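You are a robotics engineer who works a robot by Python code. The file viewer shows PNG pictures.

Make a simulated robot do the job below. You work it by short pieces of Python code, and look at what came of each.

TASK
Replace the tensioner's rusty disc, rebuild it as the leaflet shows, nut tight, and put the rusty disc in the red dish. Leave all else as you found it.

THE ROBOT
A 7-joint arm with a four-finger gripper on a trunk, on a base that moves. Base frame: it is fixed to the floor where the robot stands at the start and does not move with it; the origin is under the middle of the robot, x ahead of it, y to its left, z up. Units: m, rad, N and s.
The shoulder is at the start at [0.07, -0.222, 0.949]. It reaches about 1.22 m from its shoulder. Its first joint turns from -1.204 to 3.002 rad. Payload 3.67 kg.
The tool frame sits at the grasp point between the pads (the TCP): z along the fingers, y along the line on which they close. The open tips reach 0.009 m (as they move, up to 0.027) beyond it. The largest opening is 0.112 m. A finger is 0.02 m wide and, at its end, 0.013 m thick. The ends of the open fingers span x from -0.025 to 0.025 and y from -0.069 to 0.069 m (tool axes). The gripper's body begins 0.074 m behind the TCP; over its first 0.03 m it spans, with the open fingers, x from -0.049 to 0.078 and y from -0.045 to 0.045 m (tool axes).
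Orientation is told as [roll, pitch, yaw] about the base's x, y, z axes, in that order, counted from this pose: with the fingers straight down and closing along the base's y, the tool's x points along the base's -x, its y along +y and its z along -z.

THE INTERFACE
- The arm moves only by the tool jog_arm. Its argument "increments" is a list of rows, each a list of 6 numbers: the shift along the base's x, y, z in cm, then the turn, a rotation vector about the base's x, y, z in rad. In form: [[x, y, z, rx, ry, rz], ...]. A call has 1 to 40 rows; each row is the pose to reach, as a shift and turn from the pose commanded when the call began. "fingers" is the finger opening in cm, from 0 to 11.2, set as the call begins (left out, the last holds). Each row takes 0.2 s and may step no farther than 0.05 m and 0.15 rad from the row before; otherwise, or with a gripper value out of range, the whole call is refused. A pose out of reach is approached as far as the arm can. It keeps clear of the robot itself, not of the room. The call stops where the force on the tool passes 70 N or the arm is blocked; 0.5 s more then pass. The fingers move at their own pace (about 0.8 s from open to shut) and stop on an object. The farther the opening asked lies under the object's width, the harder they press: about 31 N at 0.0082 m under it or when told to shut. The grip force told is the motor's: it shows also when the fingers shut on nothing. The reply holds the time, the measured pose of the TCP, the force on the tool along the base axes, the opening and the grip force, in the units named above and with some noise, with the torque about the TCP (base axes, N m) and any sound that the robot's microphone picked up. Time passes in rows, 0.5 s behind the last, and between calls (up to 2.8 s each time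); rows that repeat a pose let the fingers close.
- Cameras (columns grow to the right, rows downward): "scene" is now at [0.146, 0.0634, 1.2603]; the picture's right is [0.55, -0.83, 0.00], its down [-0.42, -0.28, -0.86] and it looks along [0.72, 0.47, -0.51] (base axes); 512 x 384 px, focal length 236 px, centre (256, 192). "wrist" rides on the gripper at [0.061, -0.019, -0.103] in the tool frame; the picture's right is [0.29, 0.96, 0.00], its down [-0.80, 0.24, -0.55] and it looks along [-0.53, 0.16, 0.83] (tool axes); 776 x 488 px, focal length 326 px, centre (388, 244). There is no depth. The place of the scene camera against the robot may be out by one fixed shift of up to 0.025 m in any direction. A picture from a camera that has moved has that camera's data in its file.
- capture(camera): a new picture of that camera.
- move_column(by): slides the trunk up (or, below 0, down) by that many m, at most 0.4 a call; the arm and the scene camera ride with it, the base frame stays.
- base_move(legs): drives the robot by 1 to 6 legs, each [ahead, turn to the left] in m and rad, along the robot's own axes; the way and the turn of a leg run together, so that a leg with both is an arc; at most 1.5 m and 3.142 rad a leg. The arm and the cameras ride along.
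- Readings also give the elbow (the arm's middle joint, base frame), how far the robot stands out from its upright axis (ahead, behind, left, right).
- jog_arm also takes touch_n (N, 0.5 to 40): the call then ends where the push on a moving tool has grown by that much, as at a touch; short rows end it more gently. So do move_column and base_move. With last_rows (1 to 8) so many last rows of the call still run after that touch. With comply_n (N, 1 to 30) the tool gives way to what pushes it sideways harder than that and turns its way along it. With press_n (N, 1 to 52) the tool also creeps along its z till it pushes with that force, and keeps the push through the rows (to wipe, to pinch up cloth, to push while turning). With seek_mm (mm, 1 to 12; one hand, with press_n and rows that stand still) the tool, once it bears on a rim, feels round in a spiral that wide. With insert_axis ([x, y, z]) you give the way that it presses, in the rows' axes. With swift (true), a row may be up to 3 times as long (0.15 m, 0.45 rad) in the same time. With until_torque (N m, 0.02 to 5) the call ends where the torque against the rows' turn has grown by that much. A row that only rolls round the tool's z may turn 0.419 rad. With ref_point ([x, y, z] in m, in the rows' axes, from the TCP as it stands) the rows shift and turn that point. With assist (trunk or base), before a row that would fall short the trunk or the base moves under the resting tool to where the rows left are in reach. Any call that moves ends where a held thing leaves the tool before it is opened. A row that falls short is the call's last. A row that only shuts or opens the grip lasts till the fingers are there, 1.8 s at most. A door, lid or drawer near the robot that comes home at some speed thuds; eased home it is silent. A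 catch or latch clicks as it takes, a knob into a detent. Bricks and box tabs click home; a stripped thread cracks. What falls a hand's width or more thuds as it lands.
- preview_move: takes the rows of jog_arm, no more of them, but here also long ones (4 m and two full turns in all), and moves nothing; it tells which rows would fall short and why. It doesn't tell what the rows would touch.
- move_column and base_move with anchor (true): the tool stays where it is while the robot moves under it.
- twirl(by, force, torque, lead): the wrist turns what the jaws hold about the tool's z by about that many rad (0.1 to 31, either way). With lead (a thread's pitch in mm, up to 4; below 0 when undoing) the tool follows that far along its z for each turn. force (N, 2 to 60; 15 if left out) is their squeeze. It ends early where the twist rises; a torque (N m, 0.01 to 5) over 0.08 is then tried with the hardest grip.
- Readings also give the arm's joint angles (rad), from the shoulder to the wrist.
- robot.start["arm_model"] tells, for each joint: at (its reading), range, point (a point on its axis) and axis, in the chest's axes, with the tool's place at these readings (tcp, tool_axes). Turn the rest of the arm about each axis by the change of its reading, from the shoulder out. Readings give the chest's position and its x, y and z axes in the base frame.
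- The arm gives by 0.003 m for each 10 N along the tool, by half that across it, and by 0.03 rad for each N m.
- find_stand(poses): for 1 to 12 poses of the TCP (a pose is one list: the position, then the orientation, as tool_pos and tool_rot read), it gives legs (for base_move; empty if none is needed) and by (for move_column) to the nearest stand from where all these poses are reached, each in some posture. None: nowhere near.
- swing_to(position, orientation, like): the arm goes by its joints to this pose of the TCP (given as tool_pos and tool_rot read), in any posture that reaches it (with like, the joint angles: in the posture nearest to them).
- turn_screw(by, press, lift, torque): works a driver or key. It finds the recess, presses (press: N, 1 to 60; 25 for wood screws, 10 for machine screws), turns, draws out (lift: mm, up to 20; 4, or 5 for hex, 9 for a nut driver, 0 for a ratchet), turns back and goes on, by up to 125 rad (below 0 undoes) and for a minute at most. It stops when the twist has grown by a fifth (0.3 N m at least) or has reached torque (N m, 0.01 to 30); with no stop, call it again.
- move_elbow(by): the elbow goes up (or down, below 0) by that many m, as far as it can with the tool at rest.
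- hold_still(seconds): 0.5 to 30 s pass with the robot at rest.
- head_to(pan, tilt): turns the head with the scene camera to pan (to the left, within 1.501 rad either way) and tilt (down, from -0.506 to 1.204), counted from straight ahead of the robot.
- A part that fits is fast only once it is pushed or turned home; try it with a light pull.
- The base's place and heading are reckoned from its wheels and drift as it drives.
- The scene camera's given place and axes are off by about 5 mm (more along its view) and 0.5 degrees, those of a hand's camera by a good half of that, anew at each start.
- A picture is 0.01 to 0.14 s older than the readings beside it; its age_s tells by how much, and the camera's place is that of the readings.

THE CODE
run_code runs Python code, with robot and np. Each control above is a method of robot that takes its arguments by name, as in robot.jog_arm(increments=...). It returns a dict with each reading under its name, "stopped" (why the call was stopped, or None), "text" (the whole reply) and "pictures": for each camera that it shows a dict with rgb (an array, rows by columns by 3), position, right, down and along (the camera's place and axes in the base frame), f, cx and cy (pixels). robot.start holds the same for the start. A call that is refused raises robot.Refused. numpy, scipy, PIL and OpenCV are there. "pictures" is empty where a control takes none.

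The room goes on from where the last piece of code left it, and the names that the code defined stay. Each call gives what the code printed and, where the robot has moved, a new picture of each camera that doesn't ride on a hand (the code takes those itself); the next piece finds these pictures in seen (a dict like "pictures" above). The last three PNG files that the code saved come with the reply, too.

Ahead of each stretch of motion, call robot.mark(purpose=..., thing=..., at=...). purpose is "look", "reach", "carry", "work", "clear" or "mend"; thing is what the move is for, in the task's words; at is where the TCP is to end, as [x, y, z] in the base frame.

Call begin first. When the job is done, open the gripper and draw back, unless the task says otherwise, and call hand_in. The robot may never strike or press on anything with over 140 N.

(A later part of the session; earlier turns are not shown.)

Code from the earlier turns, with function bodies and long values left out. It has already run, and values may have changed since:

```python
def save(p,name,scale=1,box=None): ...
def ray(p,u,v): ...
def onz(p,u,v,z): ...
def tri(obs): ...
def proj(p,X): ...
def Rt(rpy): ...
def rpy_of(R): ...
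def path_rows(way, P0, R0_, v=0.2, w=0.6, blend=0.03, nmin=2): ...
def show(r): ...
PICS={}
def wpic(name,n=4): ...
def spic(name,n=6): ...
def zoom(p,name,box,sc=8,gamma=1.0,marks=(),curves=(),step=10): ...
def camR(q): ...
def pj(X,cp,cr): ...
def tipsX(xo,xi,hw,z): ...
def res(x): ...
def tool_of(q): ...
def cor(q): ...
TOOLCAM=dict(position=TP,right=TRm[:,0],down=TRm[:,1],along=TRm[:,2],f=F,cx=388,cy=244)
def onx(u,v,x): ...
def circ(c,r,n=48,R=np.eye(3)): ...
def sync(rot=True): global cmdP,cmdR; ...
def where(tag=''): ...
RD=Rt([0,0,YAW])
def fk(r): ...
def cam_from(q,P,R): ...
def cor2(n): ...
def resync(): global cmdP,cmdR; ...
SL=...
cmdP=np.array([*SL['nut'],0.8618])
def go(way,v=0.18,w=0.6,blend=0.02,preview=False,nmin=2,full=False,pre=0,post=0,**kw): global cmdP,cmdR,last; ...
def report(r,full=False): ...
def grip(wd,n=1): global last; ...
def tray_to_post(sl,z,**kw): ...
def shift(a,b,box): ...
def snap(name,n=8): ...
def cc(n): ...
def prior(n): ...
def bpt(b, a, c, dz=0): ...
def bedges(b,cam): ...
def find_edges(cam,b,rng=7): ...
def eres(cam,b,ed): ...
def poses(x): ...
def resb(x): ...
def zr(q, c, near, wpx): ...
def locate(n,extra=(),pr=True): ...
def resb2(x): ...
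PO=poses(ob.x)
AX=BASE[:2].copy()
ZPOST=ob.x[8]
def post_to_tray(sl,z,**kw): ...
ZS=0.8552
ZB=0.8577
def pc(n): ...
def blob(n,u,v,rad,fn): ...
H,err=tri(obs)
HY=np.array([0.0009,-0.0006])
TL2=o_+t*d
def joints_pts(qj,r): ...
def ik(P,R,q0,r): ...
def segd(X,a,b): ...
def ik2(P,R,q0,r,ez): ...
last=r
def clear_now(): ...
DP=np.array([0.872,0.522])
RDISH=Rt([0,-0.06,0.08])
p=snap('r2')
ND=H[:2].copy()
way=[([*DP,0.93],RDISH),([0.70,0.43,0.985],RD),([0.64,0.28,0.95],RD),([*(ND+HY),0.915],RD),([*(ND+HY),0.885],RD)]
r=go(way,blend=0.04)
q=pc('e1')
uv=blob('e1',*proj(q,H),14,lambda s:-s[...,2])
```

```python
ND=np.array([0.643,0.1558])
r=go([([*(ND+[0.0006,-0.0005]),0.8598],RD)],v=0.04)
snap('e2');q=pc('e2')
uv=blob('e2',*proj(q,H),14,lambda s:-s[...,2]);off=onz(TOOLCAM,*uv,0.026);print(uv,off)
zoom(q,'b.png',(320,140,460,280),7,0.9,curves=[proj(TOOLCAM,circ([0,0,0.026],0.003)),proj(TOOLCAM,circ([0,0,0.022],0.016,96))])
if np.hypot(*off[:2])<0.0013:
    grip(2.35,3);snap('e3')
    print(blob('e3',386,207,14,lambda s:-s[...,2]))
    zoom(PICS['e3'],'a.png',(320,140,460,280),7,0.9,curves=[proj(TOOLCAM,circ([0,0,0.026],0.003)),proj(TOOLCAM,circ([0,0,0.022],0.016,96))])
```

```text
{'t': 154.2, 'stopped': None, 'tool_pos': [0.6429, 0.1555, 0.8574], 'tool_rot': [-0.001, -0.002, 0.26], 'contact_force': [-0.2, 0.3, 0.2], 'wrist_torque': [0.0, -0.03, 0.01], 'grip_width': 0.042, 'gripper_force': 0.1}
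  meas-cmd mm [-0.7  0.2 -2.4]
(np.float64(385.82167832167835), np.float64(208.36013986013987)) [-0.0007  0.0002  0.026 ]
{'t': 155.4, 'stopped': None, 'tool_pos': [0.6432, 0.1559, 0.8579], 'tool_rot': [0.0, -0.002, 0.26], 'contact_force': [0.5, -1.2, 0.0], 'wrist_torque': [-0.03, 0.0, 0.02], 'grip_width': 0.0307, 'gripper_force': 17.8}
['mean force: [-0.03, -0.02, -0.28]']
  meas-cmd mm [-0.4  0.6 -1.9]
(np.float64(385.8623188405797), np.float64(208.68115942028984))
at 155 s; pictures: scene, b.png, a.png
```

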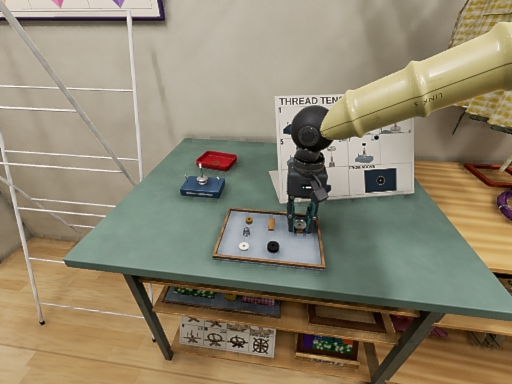

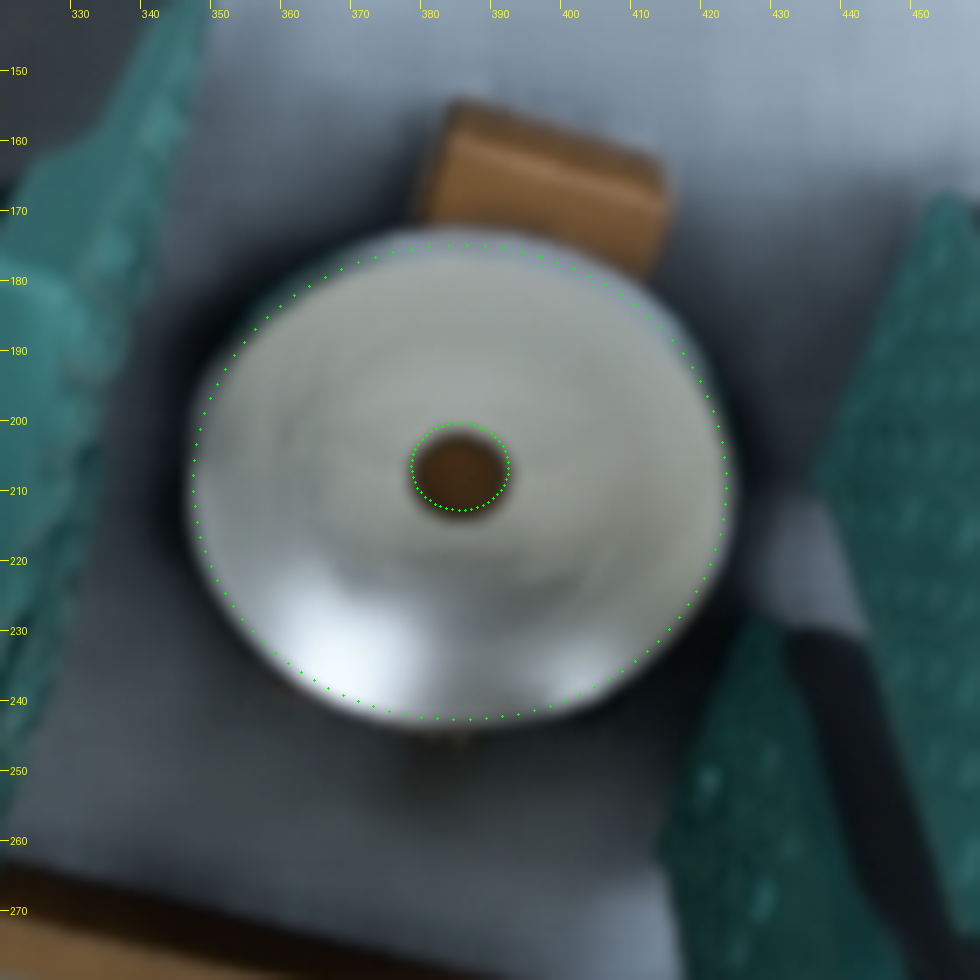

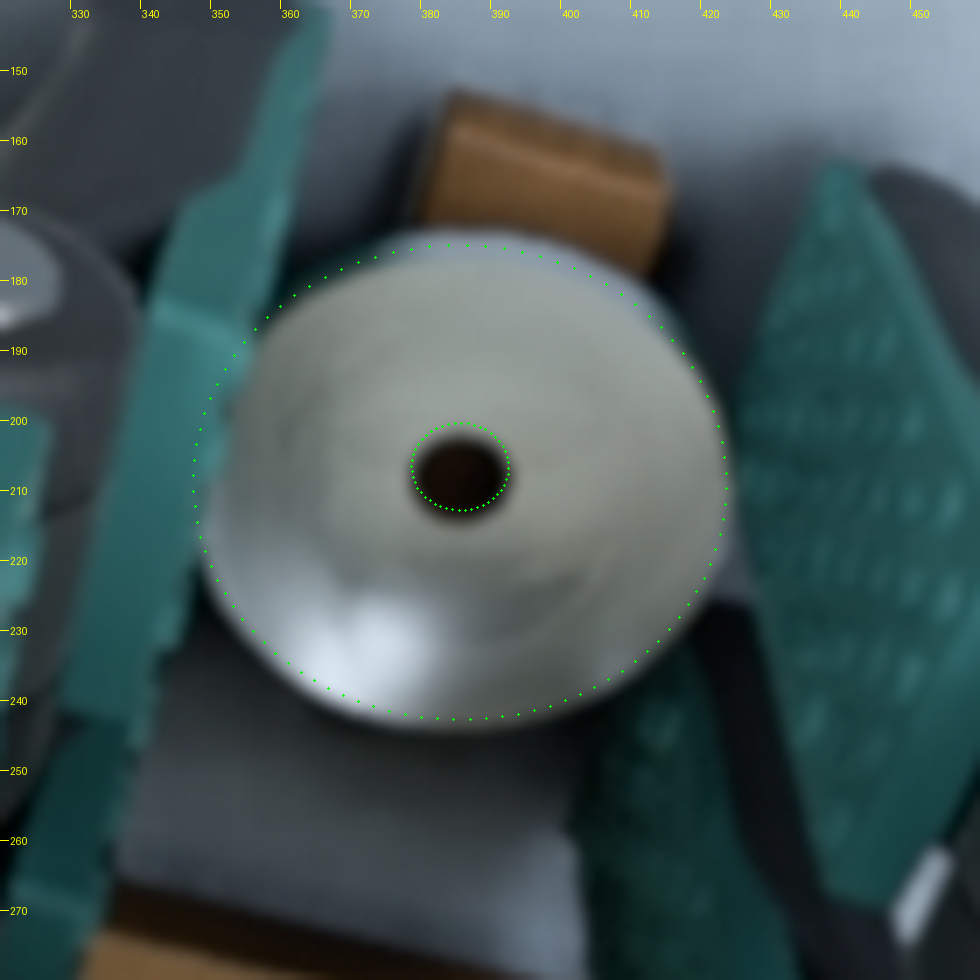

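```python
robot.mark(purpose='carry',thing='new disc',at=[*AX,0.893])
HY=np.array([0.0008,-0.0005])
r=go([([*cmdP[:2],0.89],RD),([0.66,0.30,0.96],RD),([*(AX+HY),0.975],RD),([*(AX+HY),0.9465],RD)],v=0.15,post=1)
snap('e4');q=locate('e4')
zoom(q,'a.png',(345,150,425,245),12,0.9,curves=[proj(q,circ([*AX,ZPOST],0.0025)),proj(TOOLCAM,circ([0,0,0.0243],0.0031))])
```

```text
{'t': 159.3, 'stopped': None, 'tool_pos': [0.707, 0.4737, 0.9467], 'tool_rot': [0.0, -0.002, 0.26], 'contact_force': [-0.5, 0.7, 0.1], 'wrist_torque': [0.0, -0.01, 0.03], 'grip_width': 0.0307, 'gripper_force': 18.9}
  meas-cmd mm [-1.6  1.4  0.2]
e4 vis [0.7073 0.4733 0.9471] [-0.0009 -0.0017  0.2616] vis-cmd mm [-1.3  1.   0.6] {'near': 62, 'right': 32, 'left': 18}
at 159 s; pictures: scene, a.png
```

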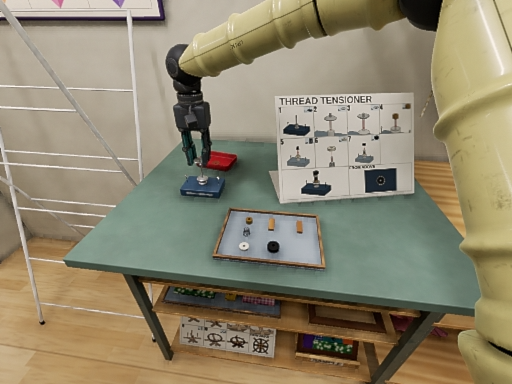

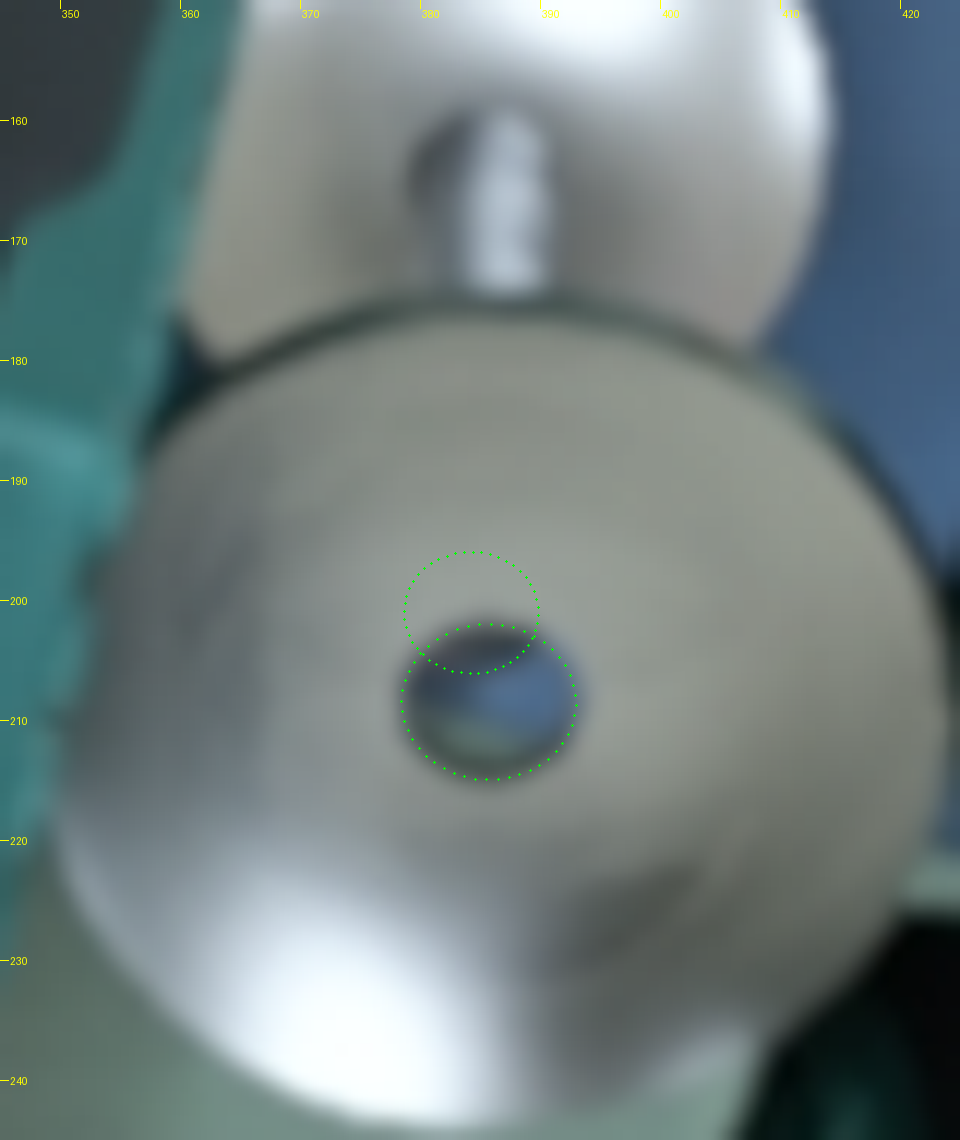

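```python
xy=cmdP[:2]+[0.00045,-0.0004]
r=go([([*xy,0.9445],RD),([*xy,0.933],RD)],v=0.01,touch_n=2.5)
snap('e5');q=locate('e5')
zoom(q,'a.png',(345,150,425,245),12,0.9,curves=[proj(q,circ([*AX,ZPOST],0.0025)),proj(TOOLCAM,circ([0,0,0.0243],0.0031))])
```

```text
{'t': 161.4, 'stopped': None, 'tool_pos': [0.7086, 0.4722, 0.9326], 'tool_rot': [0.0, -0.002, 0.26], 'contact_force': [-0.3, 0.6, -0.2], 'wrist_torque': [-0.02, -0.01, -0.04], 'grip_width': 0.0307, 'gripper_force': 17.8}
  meas-cmd mm [-0.5  0.3 -0.4]
e5 vis [0.7081 0.4725 0.9326] [-0.0002 -0.0023  0.26  ] vis-cmd mm [-0.9  0.6 -0.4] {'near': 67, 'right': 31, 'left': 22}
at 161 s; pictures: scene, a.png
```

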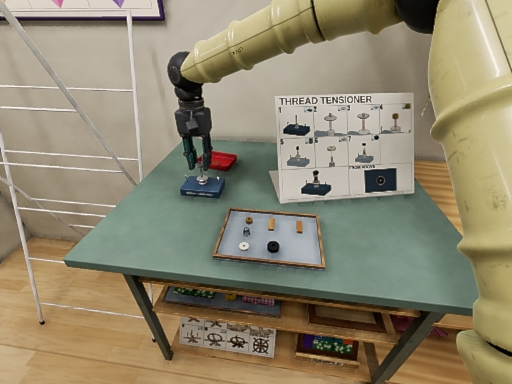

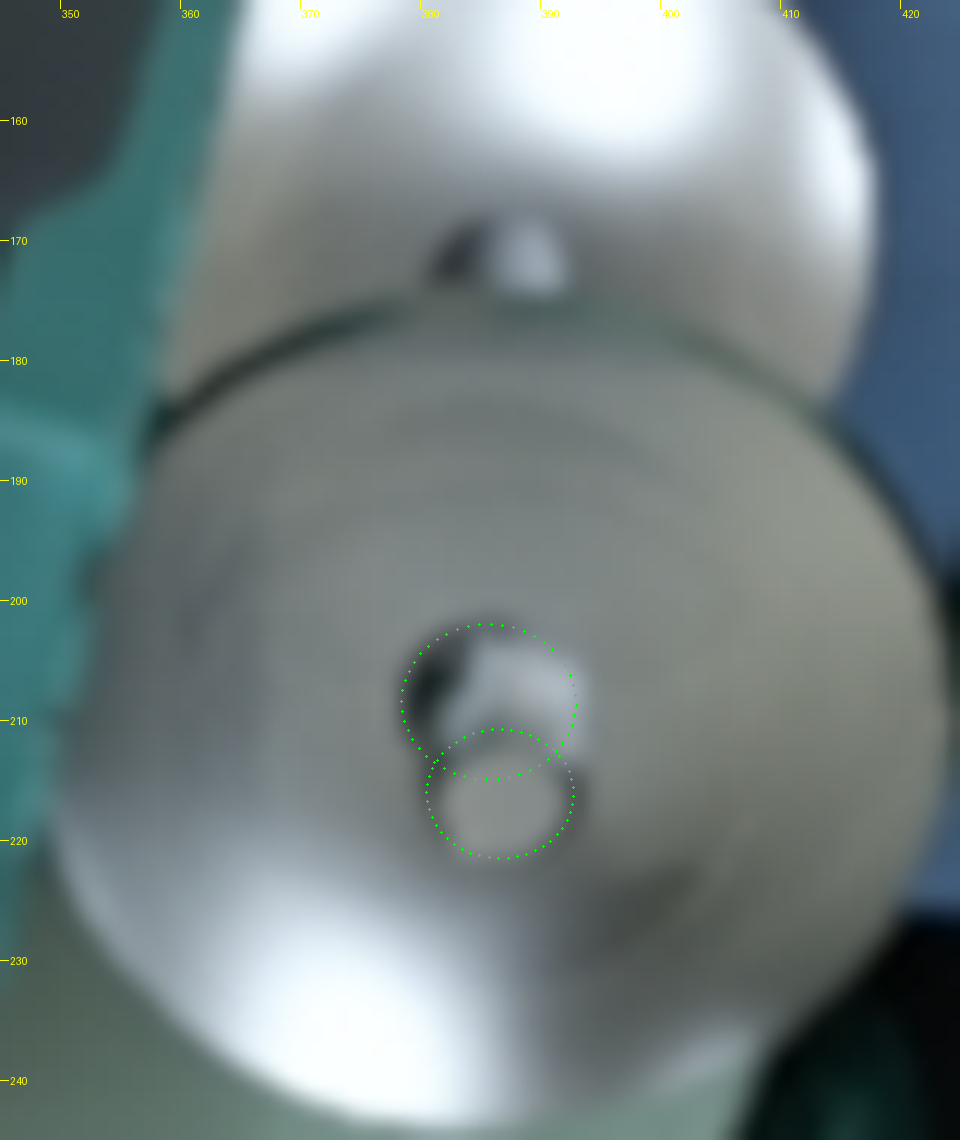

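```python
xy=cmdP[:2]+[-0.0002,0.0003]
r=go([([*xy,0.928],RD),([*xy,0.888],RD)],v=0.02,touch_n=3)
snap('e6');q=locate('e6')
zoom(q,'a.png',(320,140,470,290),7,0.9,curves=[proj(q,circ([*AX,z],r)) for z,r in [(ZPOST,0.0025),(0.8728,0.016)]])
```

```text
{'t': 162.8, 'stopped': "stopped in row 4: the force on the tool changed by as much as was asked; the commanded pose now lies on the row's line, as far along as the tool got", 'tool_pos': [0.707, 0.4724, 0.9257], 'tool_rot': [0.0, -0.002, 0.26], 'contact_force': [1.0, 0.2, 0.0], 'wrist_torque': [0.03, 0.01, 0.0], 'grip_width': 0.03, 'gripper_force': 18.0}
["stopped in row 4: the force on the tool changed by as much as was asked; the commanded pose now lies on the row's line, as far along as the tool got"]
  meas-cmd mm [-1.9  0.2  0. ]
e6 vis [0.7078 0.4727 0.9265] [-0.0009 -0.0019  0.2607] vis-cmd mm [-1.1  0.5  0.8] {'near': 69, 'right': 31, 'left': 22}
at 163 s; pictures: scene, a.png
```

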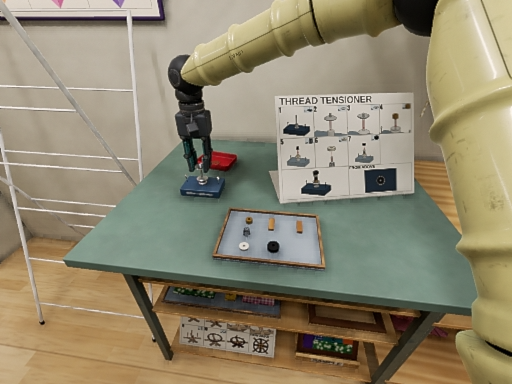

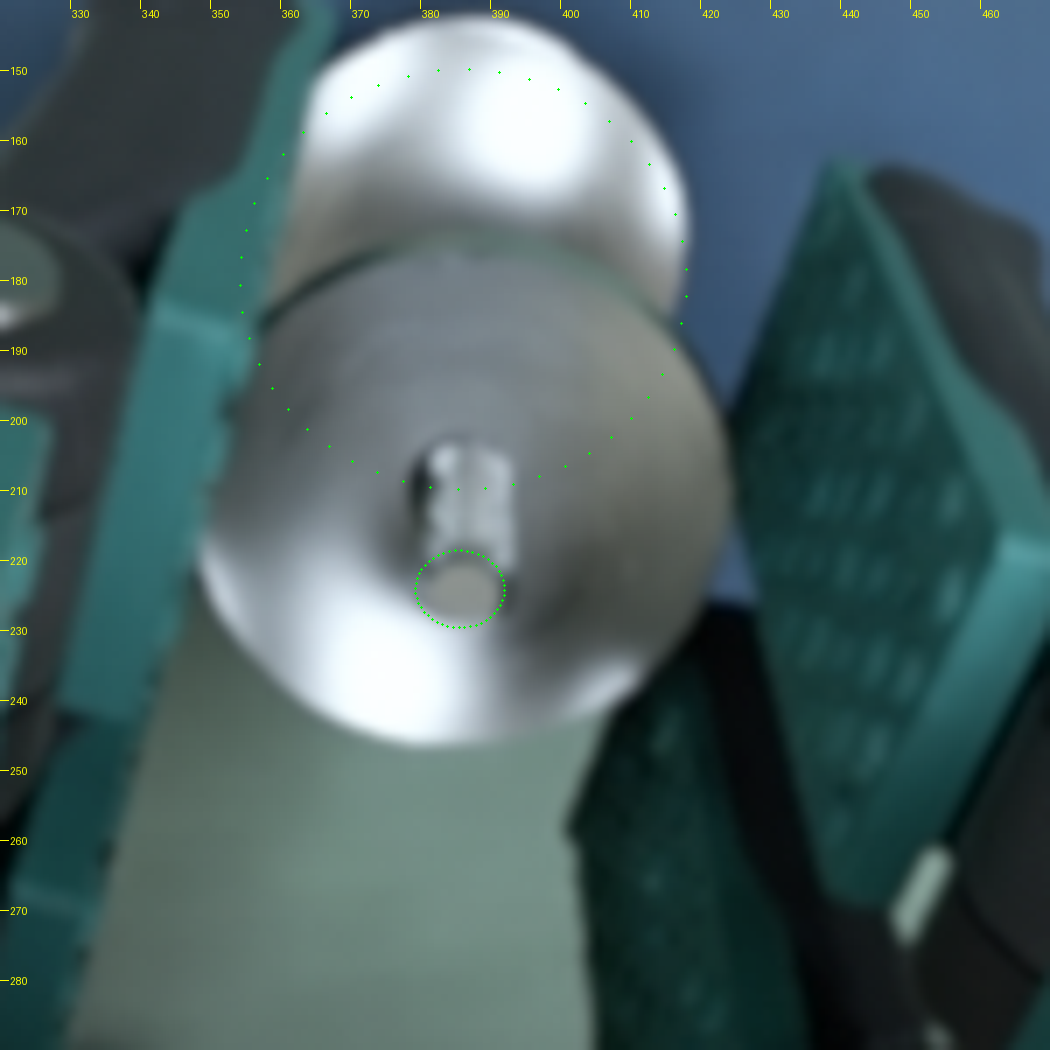

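```python
xy=cmdP[:2]+[0.0001,0.00015]
r=go([([*xy,0.923],RD),([*xy,0.888],RD)],v=0.012,touch_n=4)
snap('e7');q=locate('e7')
zoom(q,'a.png',(320,140,470,290),7,0.9,curves=[proj(q,circ([*AX,z],r)) for z,r in [(ZPOST,0.0025),(0.8728,0.016)]])
```

```text
{'t': 166.7, 'stopped': "stopped in row 17: the force on the tool changed by as much as was asked; the commanded pose now lies on the row's line, as far along as the tool got", 'tool_pos': [0.7069, 0.4729, 0.893], 'tool_rot': [0.0, -0.001, 0.26], 'contact_force': [-0.5, 0.5, 1.1], 'wrist_torque': [-0.01, 0.04, 0.02], 'grip_width': 0.03, 'gripper_force': 18.5}
["stopped in row 17: the force on the tool changed by as much as was asked; the commanded pose now lies on the row's line, as far along as the tool got"]
  meas-cmd mm [-2.1  0.6 -0. ]
e7 vis [0.7076 0.473  0.8944] [-0.0012 -0.0025  0.2618] vis-cmd mm [-1.3  0.7  1.4] {'near': 81, 'far': 8, 'right': 44, 'left': 25}
at 167 s; pictures: scene, a.png
```

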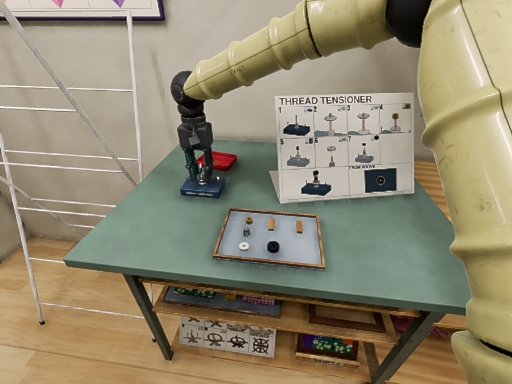

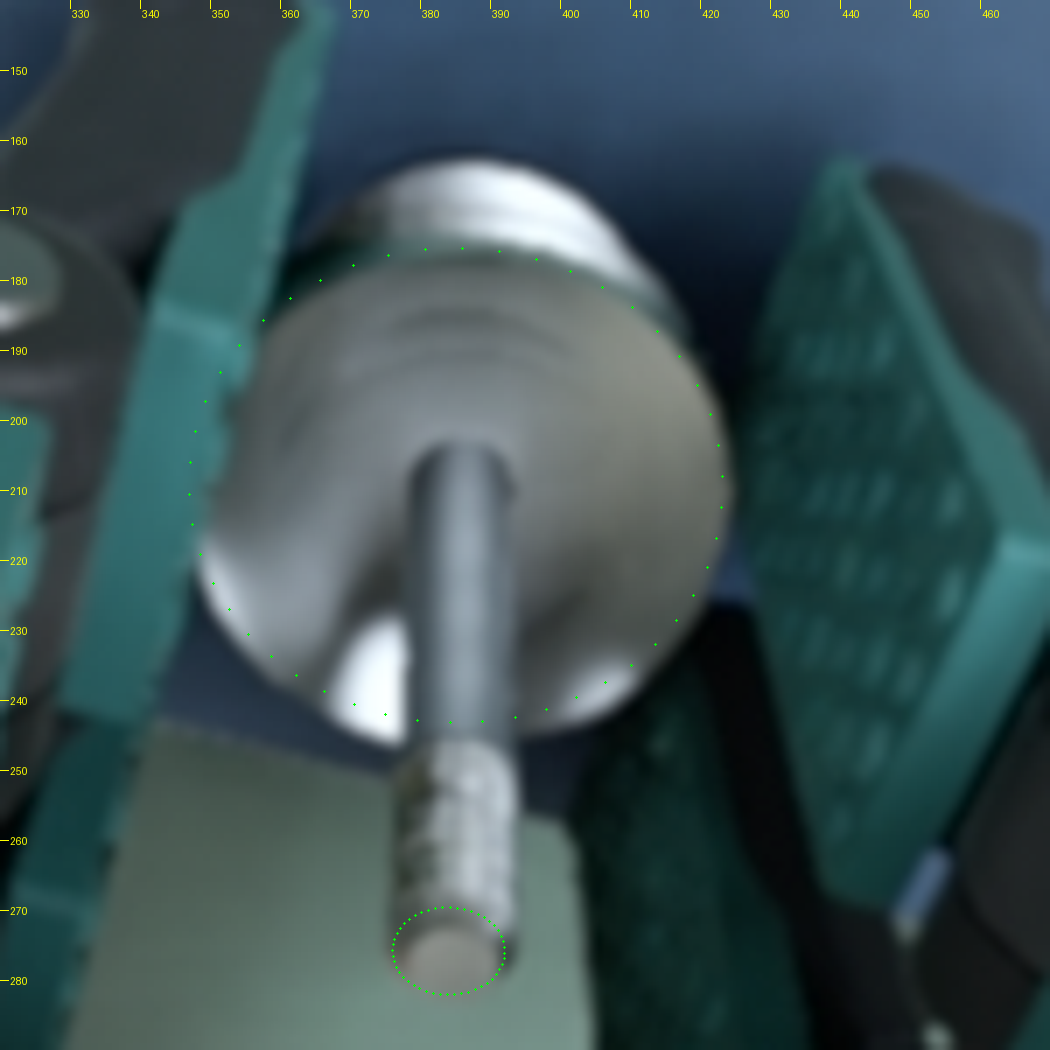

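```python
robot.mark(purpose='clear',thing='new disc',at=cmdP.tolist())
grip(4.0);snap('e8');q=locate('e8')
zoom(q,'b.png',(320,140,470,290),6,0.9,curves=[proj(q,circ([*AX,z],r)) for z,r in [(ZPOST,0.0025),(0.8728,0.016)]])
def fetch(sl,z):
    return go([([*cmdP[:2],0.968],RD),([*(0.7*sl+0.3*AX),0.945],RD),([*sl,z+0.022],RD),([*sl,z],RD)],blend=0.018)
robot.mark(purpose='reach',thing='brass sleeve',at=[*SL['sleeve'],ZB])
r=fetch(SL['sleeve'],0.882)
snap('f1');q=pc('f1')
dark=lambda s:-s.sum(2)
zoom(q,'a.png',(330,130,450,250),8,0.8,curves=[proj(q,circ([*SL['sleeve'],0.8372],0.009))])
zoom(PICS['b6'],'c.png',(330,150,450,270),6,0.8,curves=[proj(TOOLCAM,circ([0,0,0.0208],0.009))])
```

```text
{'t': 167.3, 'stopped': None, 'tool_pos': [0.7072, 0.4728, 0.8927], 'tool_rot': [0.0, -0.001, 0.26], 'contact_force': [-0.5, -0.3, 0.0], 'wrist_torque': [0.03, -0.03, -0.01], 'grip_width': 0.0399, 'gripper_force': 0.0}
['mean force: [-0.07, 0.16, 0.57]']
  meas-cmd mm [-1.8  0.5 -0.3]
e8 vis [0.708  0.4729 0.894 ] [-0.0007 -0.0023  0.262 ] vis-cmd mm [-1.   0.5  1. ] {'near': 80, 'far': 11, 'right': 33, 'left': 21}
{'t': 169.9, 'stopped': None, 'tool_pos': [0.6141, 0.2832, 0.8815], 'tool_rot': [0.0, -0.001, 0.259], 'contact_force': [1.0, 0.3, -0.6], 'wrist_torque': [0.01, 0.0, 0.0], 'grip_width': 0.0399, 'gripper_force': 0.1}
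  meas-cmd mm [-2.2  2.  -0.5]
at 170 s; pictures: scene, b.png, a.png, c.png
```

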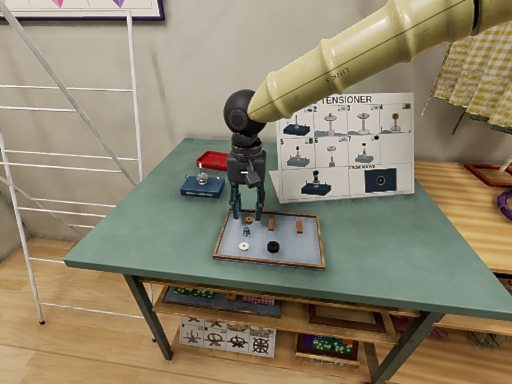

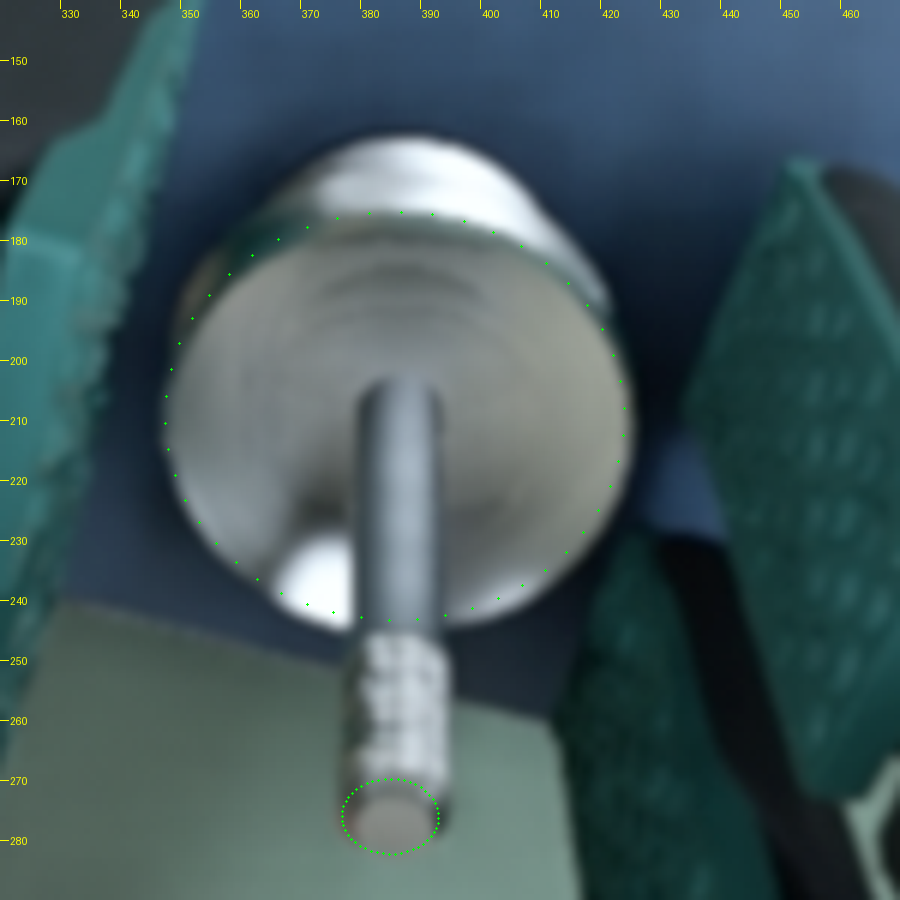

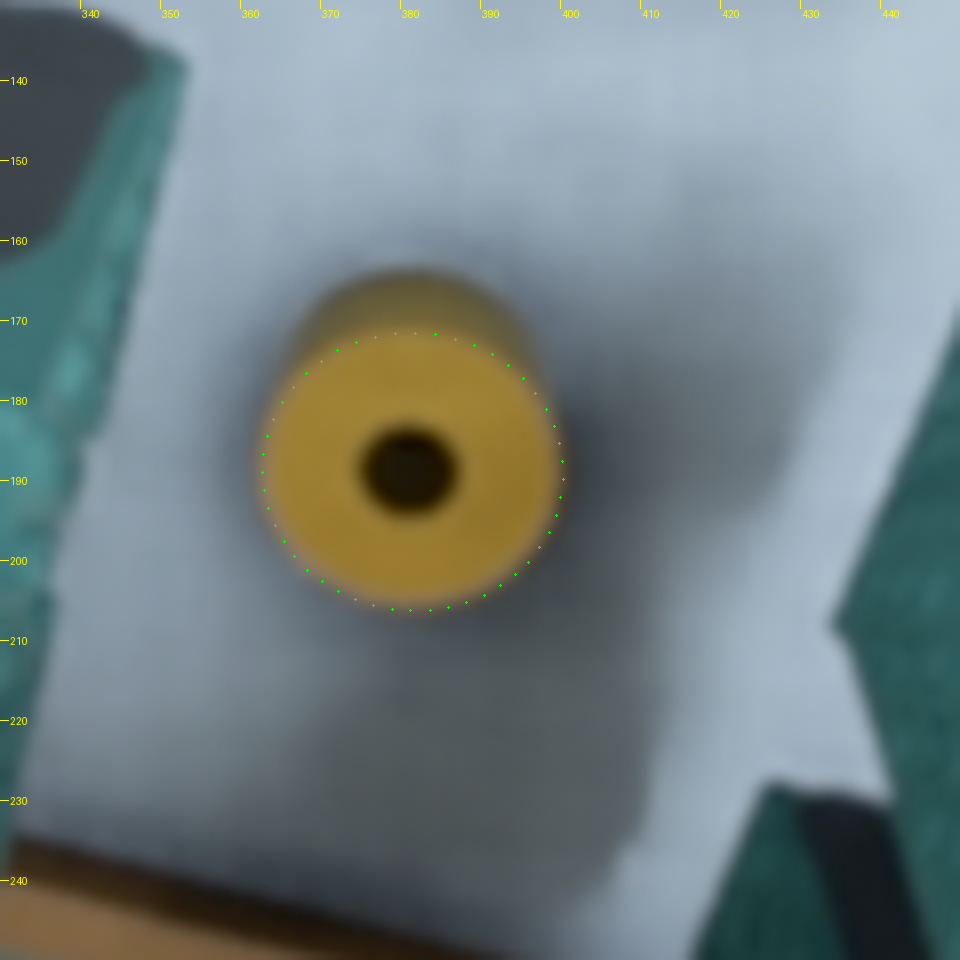

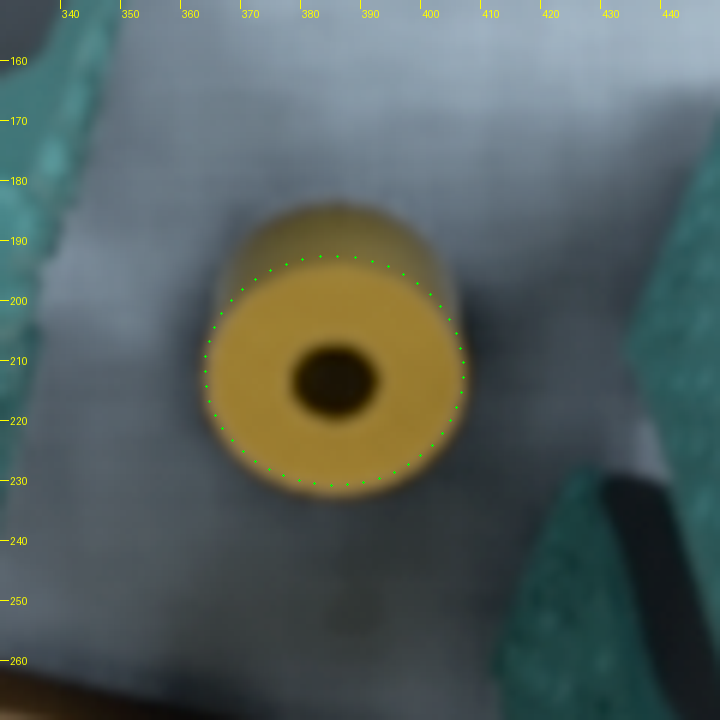

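```python
def hole(n,u,v,rad=11):
    for _ in range(2): u,v=blob(n,u,v,rad,dark)
    return u,v
r=go([([*(SL['sleeve']+[0.0006,-0.0009]),0.8582],RD)],v=0.04,fingers=2.7)
snap('f2');uv=hole('f2',385,212);off=onz(TOOLCAM,*uv,0.0208);print(uv,off)
if abs(off[0])<0.001 and abs(off[1])<0.0015:
    grip(0.75,3);snap('f3')
    zoom(PICS['f3'],'a.png',(330,150,450,270),8,0.7,curves=[proj(TOOLCAM,circ([0,0,0.0208],r_)) for r_ in (0.009,0.0031)])
```

```text
{'t': 171.4, 'stopped': None, 'tool_pos': [0.6159, 0.2808, 0.8588], 'tool_rot': [0.0, -0.001, 0.259], 'contact_force': [0.3, 0.4, 0.2], 'wrist_torque': [0.0, -0.03, 0.01], 'grip_width': 0.0269, 'gripper_force': 0.0}
  meas-cmd mm [-1.   0.5  0.6]
(np.float64(386.0), np.float64(211.92253521126761)) [0.0003 0.     0.0208]
{'t': 172.3, 'stopped': None, 'tool_pos': [0.6164, 0.2808, 0.8591], 'tool_rot': [0.0, 0.0, 0.26], 'contact_force': [0.6, -0.2, -0.5], 'wrist_torque': [-0.03, 0.03, -0.01], 'grip_width': 0.0139, 'gripper_force': 20.4}
['mean force: [-0.08, 0.19, 0.12]']
  meas-cmd mm [-0.5  0.5  0.9]
at 172 s; pictures: scene, a.png
```

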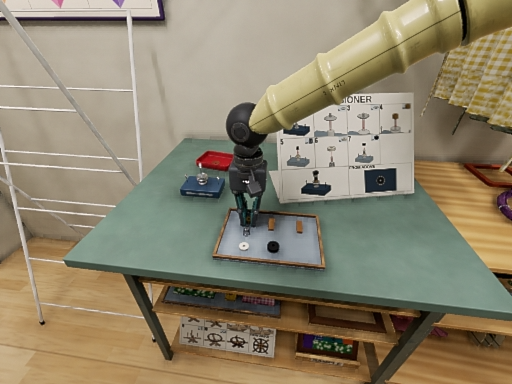

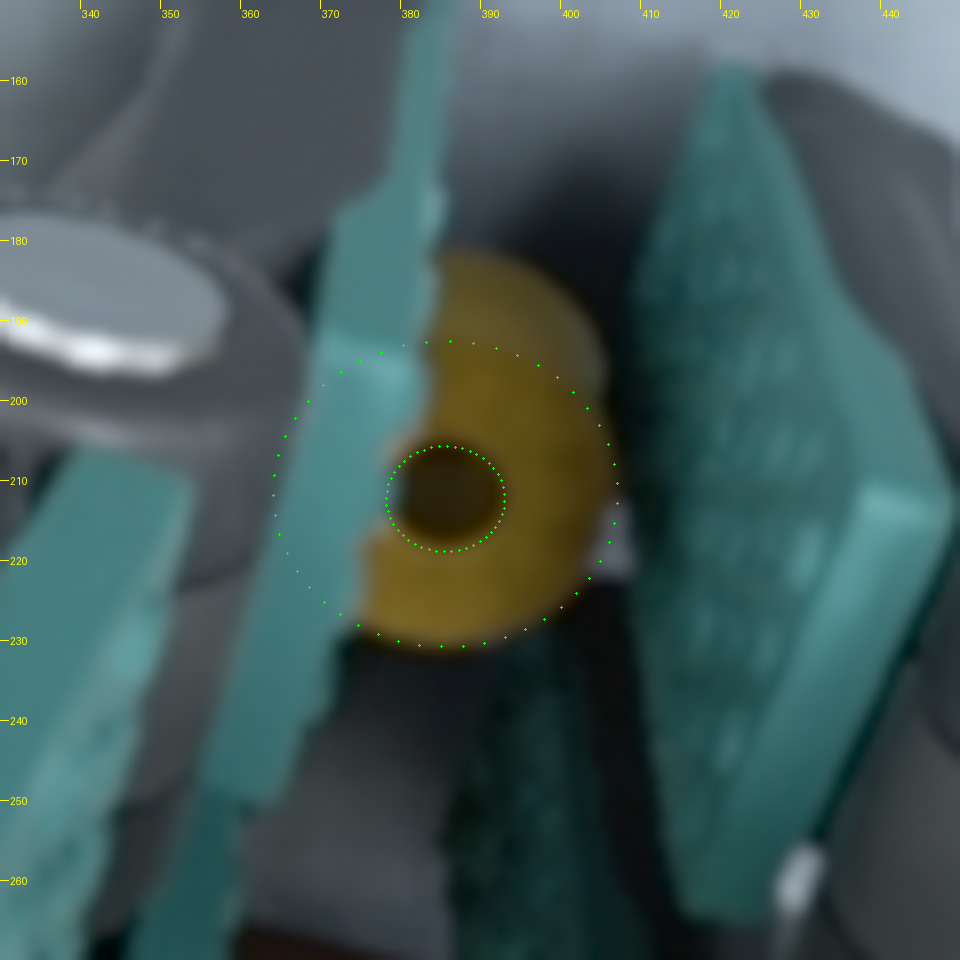

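```python
AXT=AX+[0.0001,0.00015];HY=np.array([0.0011,-0.0005])
def bring(z):
    sl=cmdP[:2].copy()
    return go([([*sl,0.895],RD),([*(0.55*sl+0.45*AX),0.968],RD),([*(AX+HY),0.98],RD),([*(AX+HY),z],RD)],v=0.15,post=1)
robot.mark(purpose='carry',thing='brass sleeve',at=[*AX,0.903])
r=bring(0.9545)
snap('f4');q=locate('f4')
zoom(q,'b.png',(345,150,425,245),9,0.7,curves=[proj(q,circ([*AX,ZPOST],0.0025)),proj(TOOLCAM,circ([0,0,0.0215],0.0031))])
d=AXT-PO['f4'][0][:2];print('corr',d)
xy=cmdP[:2]+0.6*d
if np.linalg.norm(d)<0.0015:
    r=go([([*xy,0.9525],RD),([*xy,0.899],RD)],v=0.012,touch_n=3.5)
    snap('f5');q=locate('f5')
    zoom(q,'a.png',(320,140,460,280),8,0.7,curves=[proj(q,circ([*AX,z],r)) for z,r in [(ZPOST,0.0025),(0.882,0.009)]])
```

```text
{'t': 175.3, 'stopped': None, 'tool_pos': [0.7082, 0.4735, 0.9546], 'tool_rot': [0.0, -0.001, 0.259], 'contact_force': [-1.0, -0.3, 0.4], 'wrist_torque': [-0.03, -0.02, -0.01], 'grip_width': 0.0139, 'gripper_force': 20.6}
  meas-cmd mm [-0.7  1.2  0.1]
f4 vis [0.7082 0.4733 0.9555] [-0.     -0.0004  0.26  ] vis-cmd mm [-0.7  1.   1. ] {'near': 60, 'far': 7, 'right': 33, 'left': 22}
corr [-0.0003 -0.0004]
{'t': 181.0, 'stopped': "stopped in row 26: the force on the tool changed by as much as was asked; the commanded pose now lies on the row's line, as far along as the tool got", 'tool_pos': [0.708, 0.4726, 0.9013], 'tool_rot': [0.0, 0.0, 0.259], 'contact_force': [-1.8, 0.7, 1.3], 'wrist_torque': [0.01, 0.04, 0.01], 'grip_width': 0.0139, 'gripper_force': 20.4}
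["stopped in row 26: the force on the tool changed by as much as was asked; the commanded pose now lies on the row's line, as far along as the tool got"]
  meas-cmd mm [-0.7  0.5  0. ]
f5 vis [0.7081 0.4726 0.903 ] [0.0006 0.0002 0.2595] vis-cmd mm [-0.6  0.5  1.7] {'near': 74, 'far': 11, 'right': 43, 'left': 28}
at 181 s; pictures: scene, b.png, a.png
```

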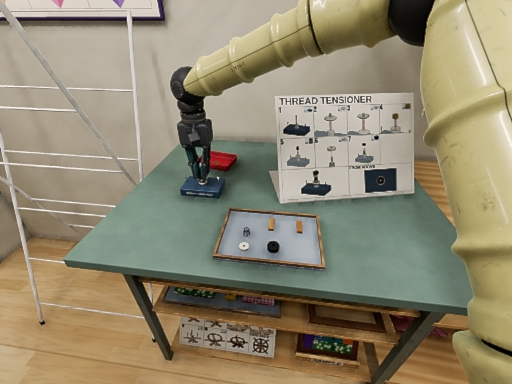

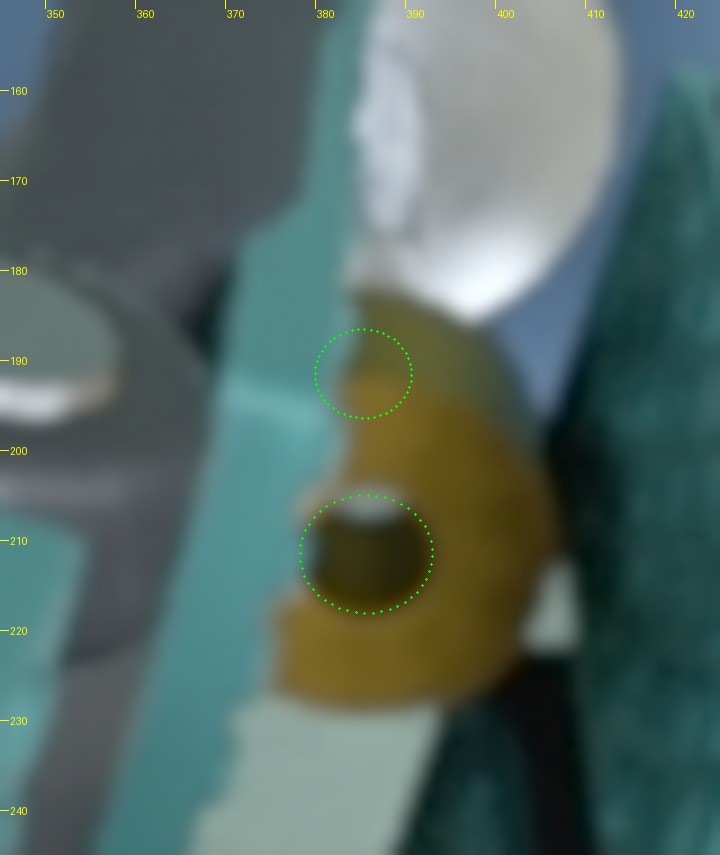

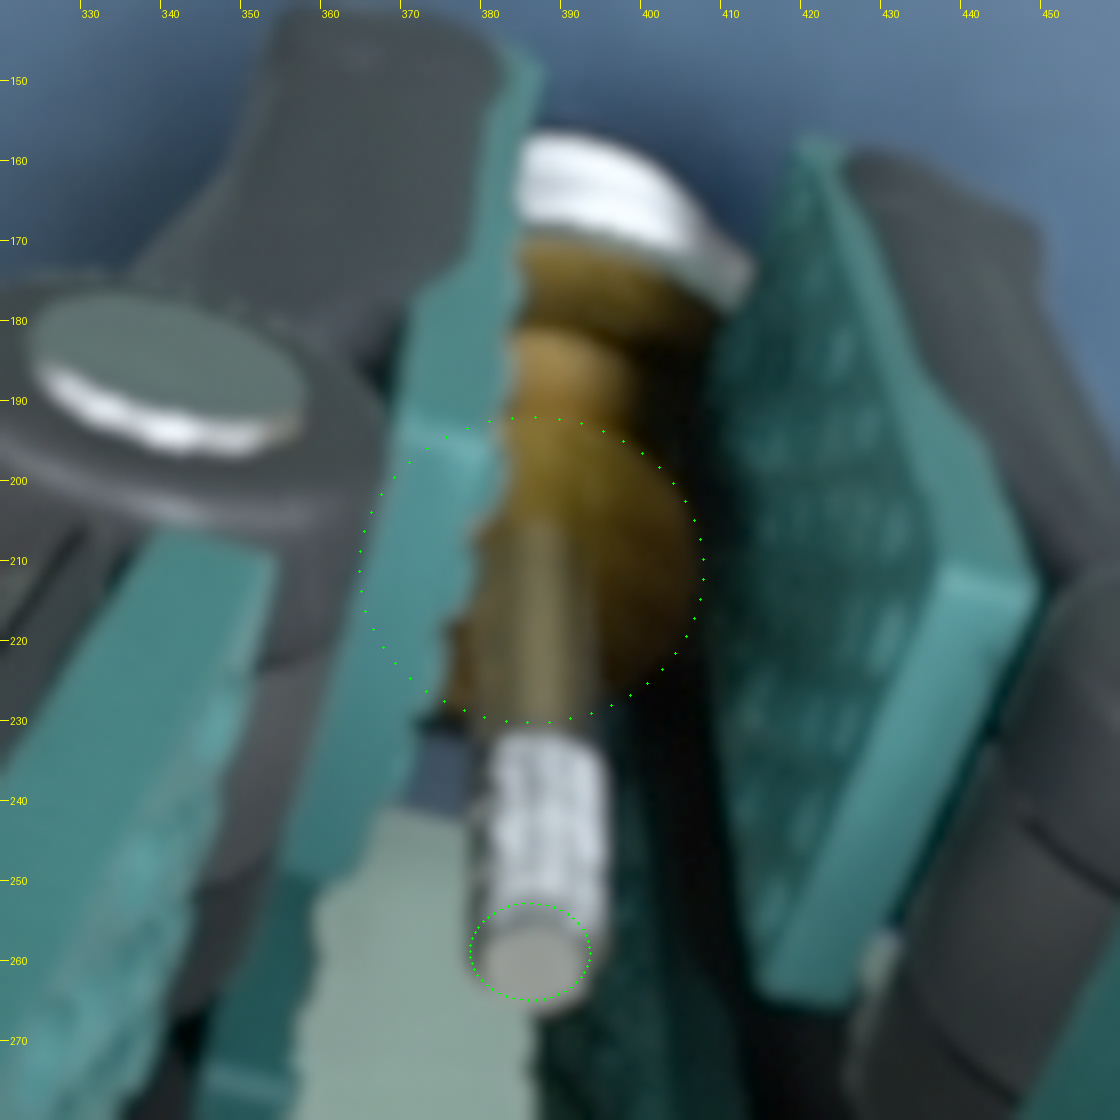

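```python
cmdP[2]=0.902
robot.mark(purpose='clear',thing='brass sleeve',at=cmdP.tolist())
grip(2.7);snap('f6');q=locate('f6')
zoom(q,'b.png',(320,140,460,280),6,0.8,curves=[proj(q,circ([*AX,z],r)) for z,r in [(ZPOST,0.0025),(0.882,0.009)]])
sp=onz(pc('b5'),421,110,0.841);print(sp,SL['spring'])
robot.mark(purpose='reach',thing='spring',at=[*SL['spring'],ZS])
TOFF=np.array([0.0006,-0.0009])
r=fetch(SL['spring']+TOFF,0.884)
snap('g1');q=pc('g1')
zoom(q,'a.png',(330,130,450,250),8,0.8,curves=[proj(q,circ([*SL['spring'],z],r)) for z,r in [(0.825,0.0087),(0.842,0.007)]])
```

```text
{'t': 181.6, 'stopped': None, 'tool_pos': [0.7084, 0.4723, 0.9009], 'tool_rot': [0.002, 0.0, 0.259], 'contact_force': [0.7, 0.0, -0.1], 'wrist_torque': [-0.03, -0.01, 0.0], 'grip_width': 0.0268, 'gripper_force': 0.0}
['mean force: [-0.48, 0.12, 0.14]']
  meas-cmd mm [-0.3  0.2 -1.1]
f6 vis [0.7085 0.4723 0.9026] [0.0013 0.0005 0.2597] vis-cmd mm [-0.2  0.3  0.6] {'near': 78, 'far': 9, 'right': 42, 'left': 26}
[0.5746 0.2706 0.841 ] [0.5748 0.2701]
{'t': 184.4, 'stopped': None, 'tool_pos': [0.5738, 0.2696, 0.8849], 'tool_rot': [0.0, 0.0, 0.259], 'contact_force': [-0.3, 0.4, 0.7], 'wrist_torque': [-0.03, -0.02, 0.0], 'grip_width': 0.0274, 'gripper_force': 0.1}
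  meas-cmd mm [-1.6  0.4  0.9]
at 184 s; pictures: scene, b.png, a.png
```

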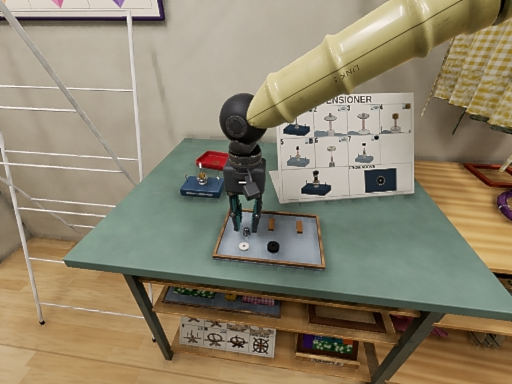

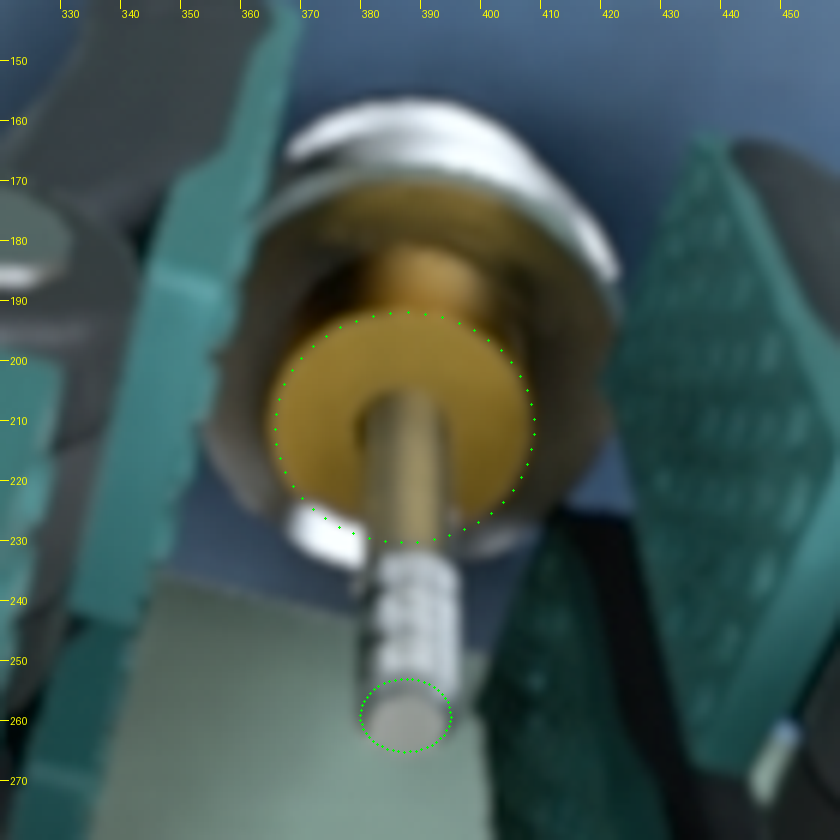

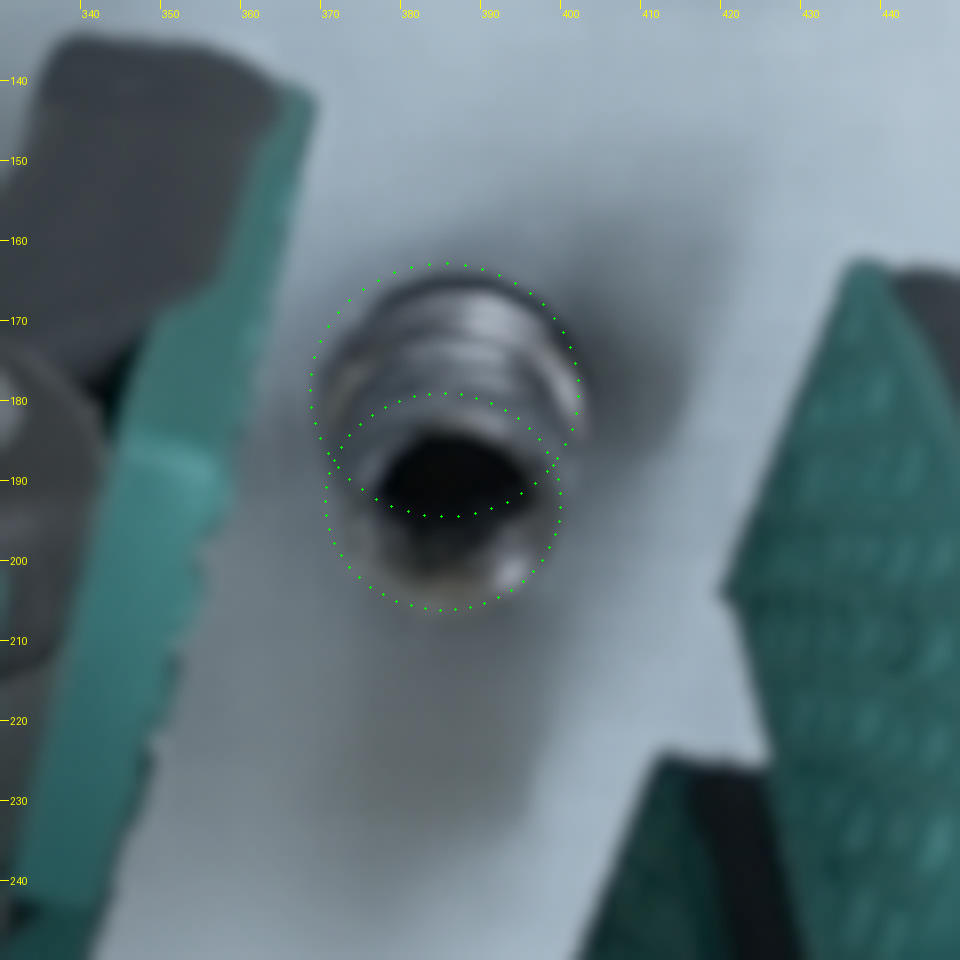

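```python
r=go([([*(SL['spring']+[0.0008,-0.0002]),0.8546],RD)],v=0.04)
snap('g2')
ring=[proj(TOOLCAM,circ([0,0,z],r_)) for z,r_ in ((0.030,0.0085),(0.0135,0.007))]
zoom(PICS['g2'],'b.png',(330,150,450,270),7,0.7,curves=ring)
grip(0.6,3);snap('g3')
zoom(PICS['g3'],'a.png',(330,150,450,270),7,0.6,curves=ring)
```

```text
{'t': 185.8, 'stopped': None, 'tool_pos': [0.5741, 0.2709, 0.8538], 'tool_rot': [0.0, 0.0, 0.259], 'contact_force': [0.2, -1.0, 0.4], 'wrist_torque': [-0.01, 0.02, 0.01], 'grip_width': 0.0274, 'gripper_force': 0.1}
  meas-cmd mm [-1.5  1.  -0.8]
{'t': 186.8, 'stopped': None, 'tool_pos': [0.5747, 0.2709, 0.8555], 'tool_rot': [0.002, 0.002, 0.259], 'contact_force': [0.6, -0.1, 0.1], 'wrist_torque': [0.03, 0.02, 0.0], 'grip_width': 0.0132, 'gripper_force': 23.8}
['mean force: [0.04, -0.08, 0.25]']
  meas-cmd mm [-0.9  1.   0.9]
at 187 s; pictures: scene, b.png, a.png
```

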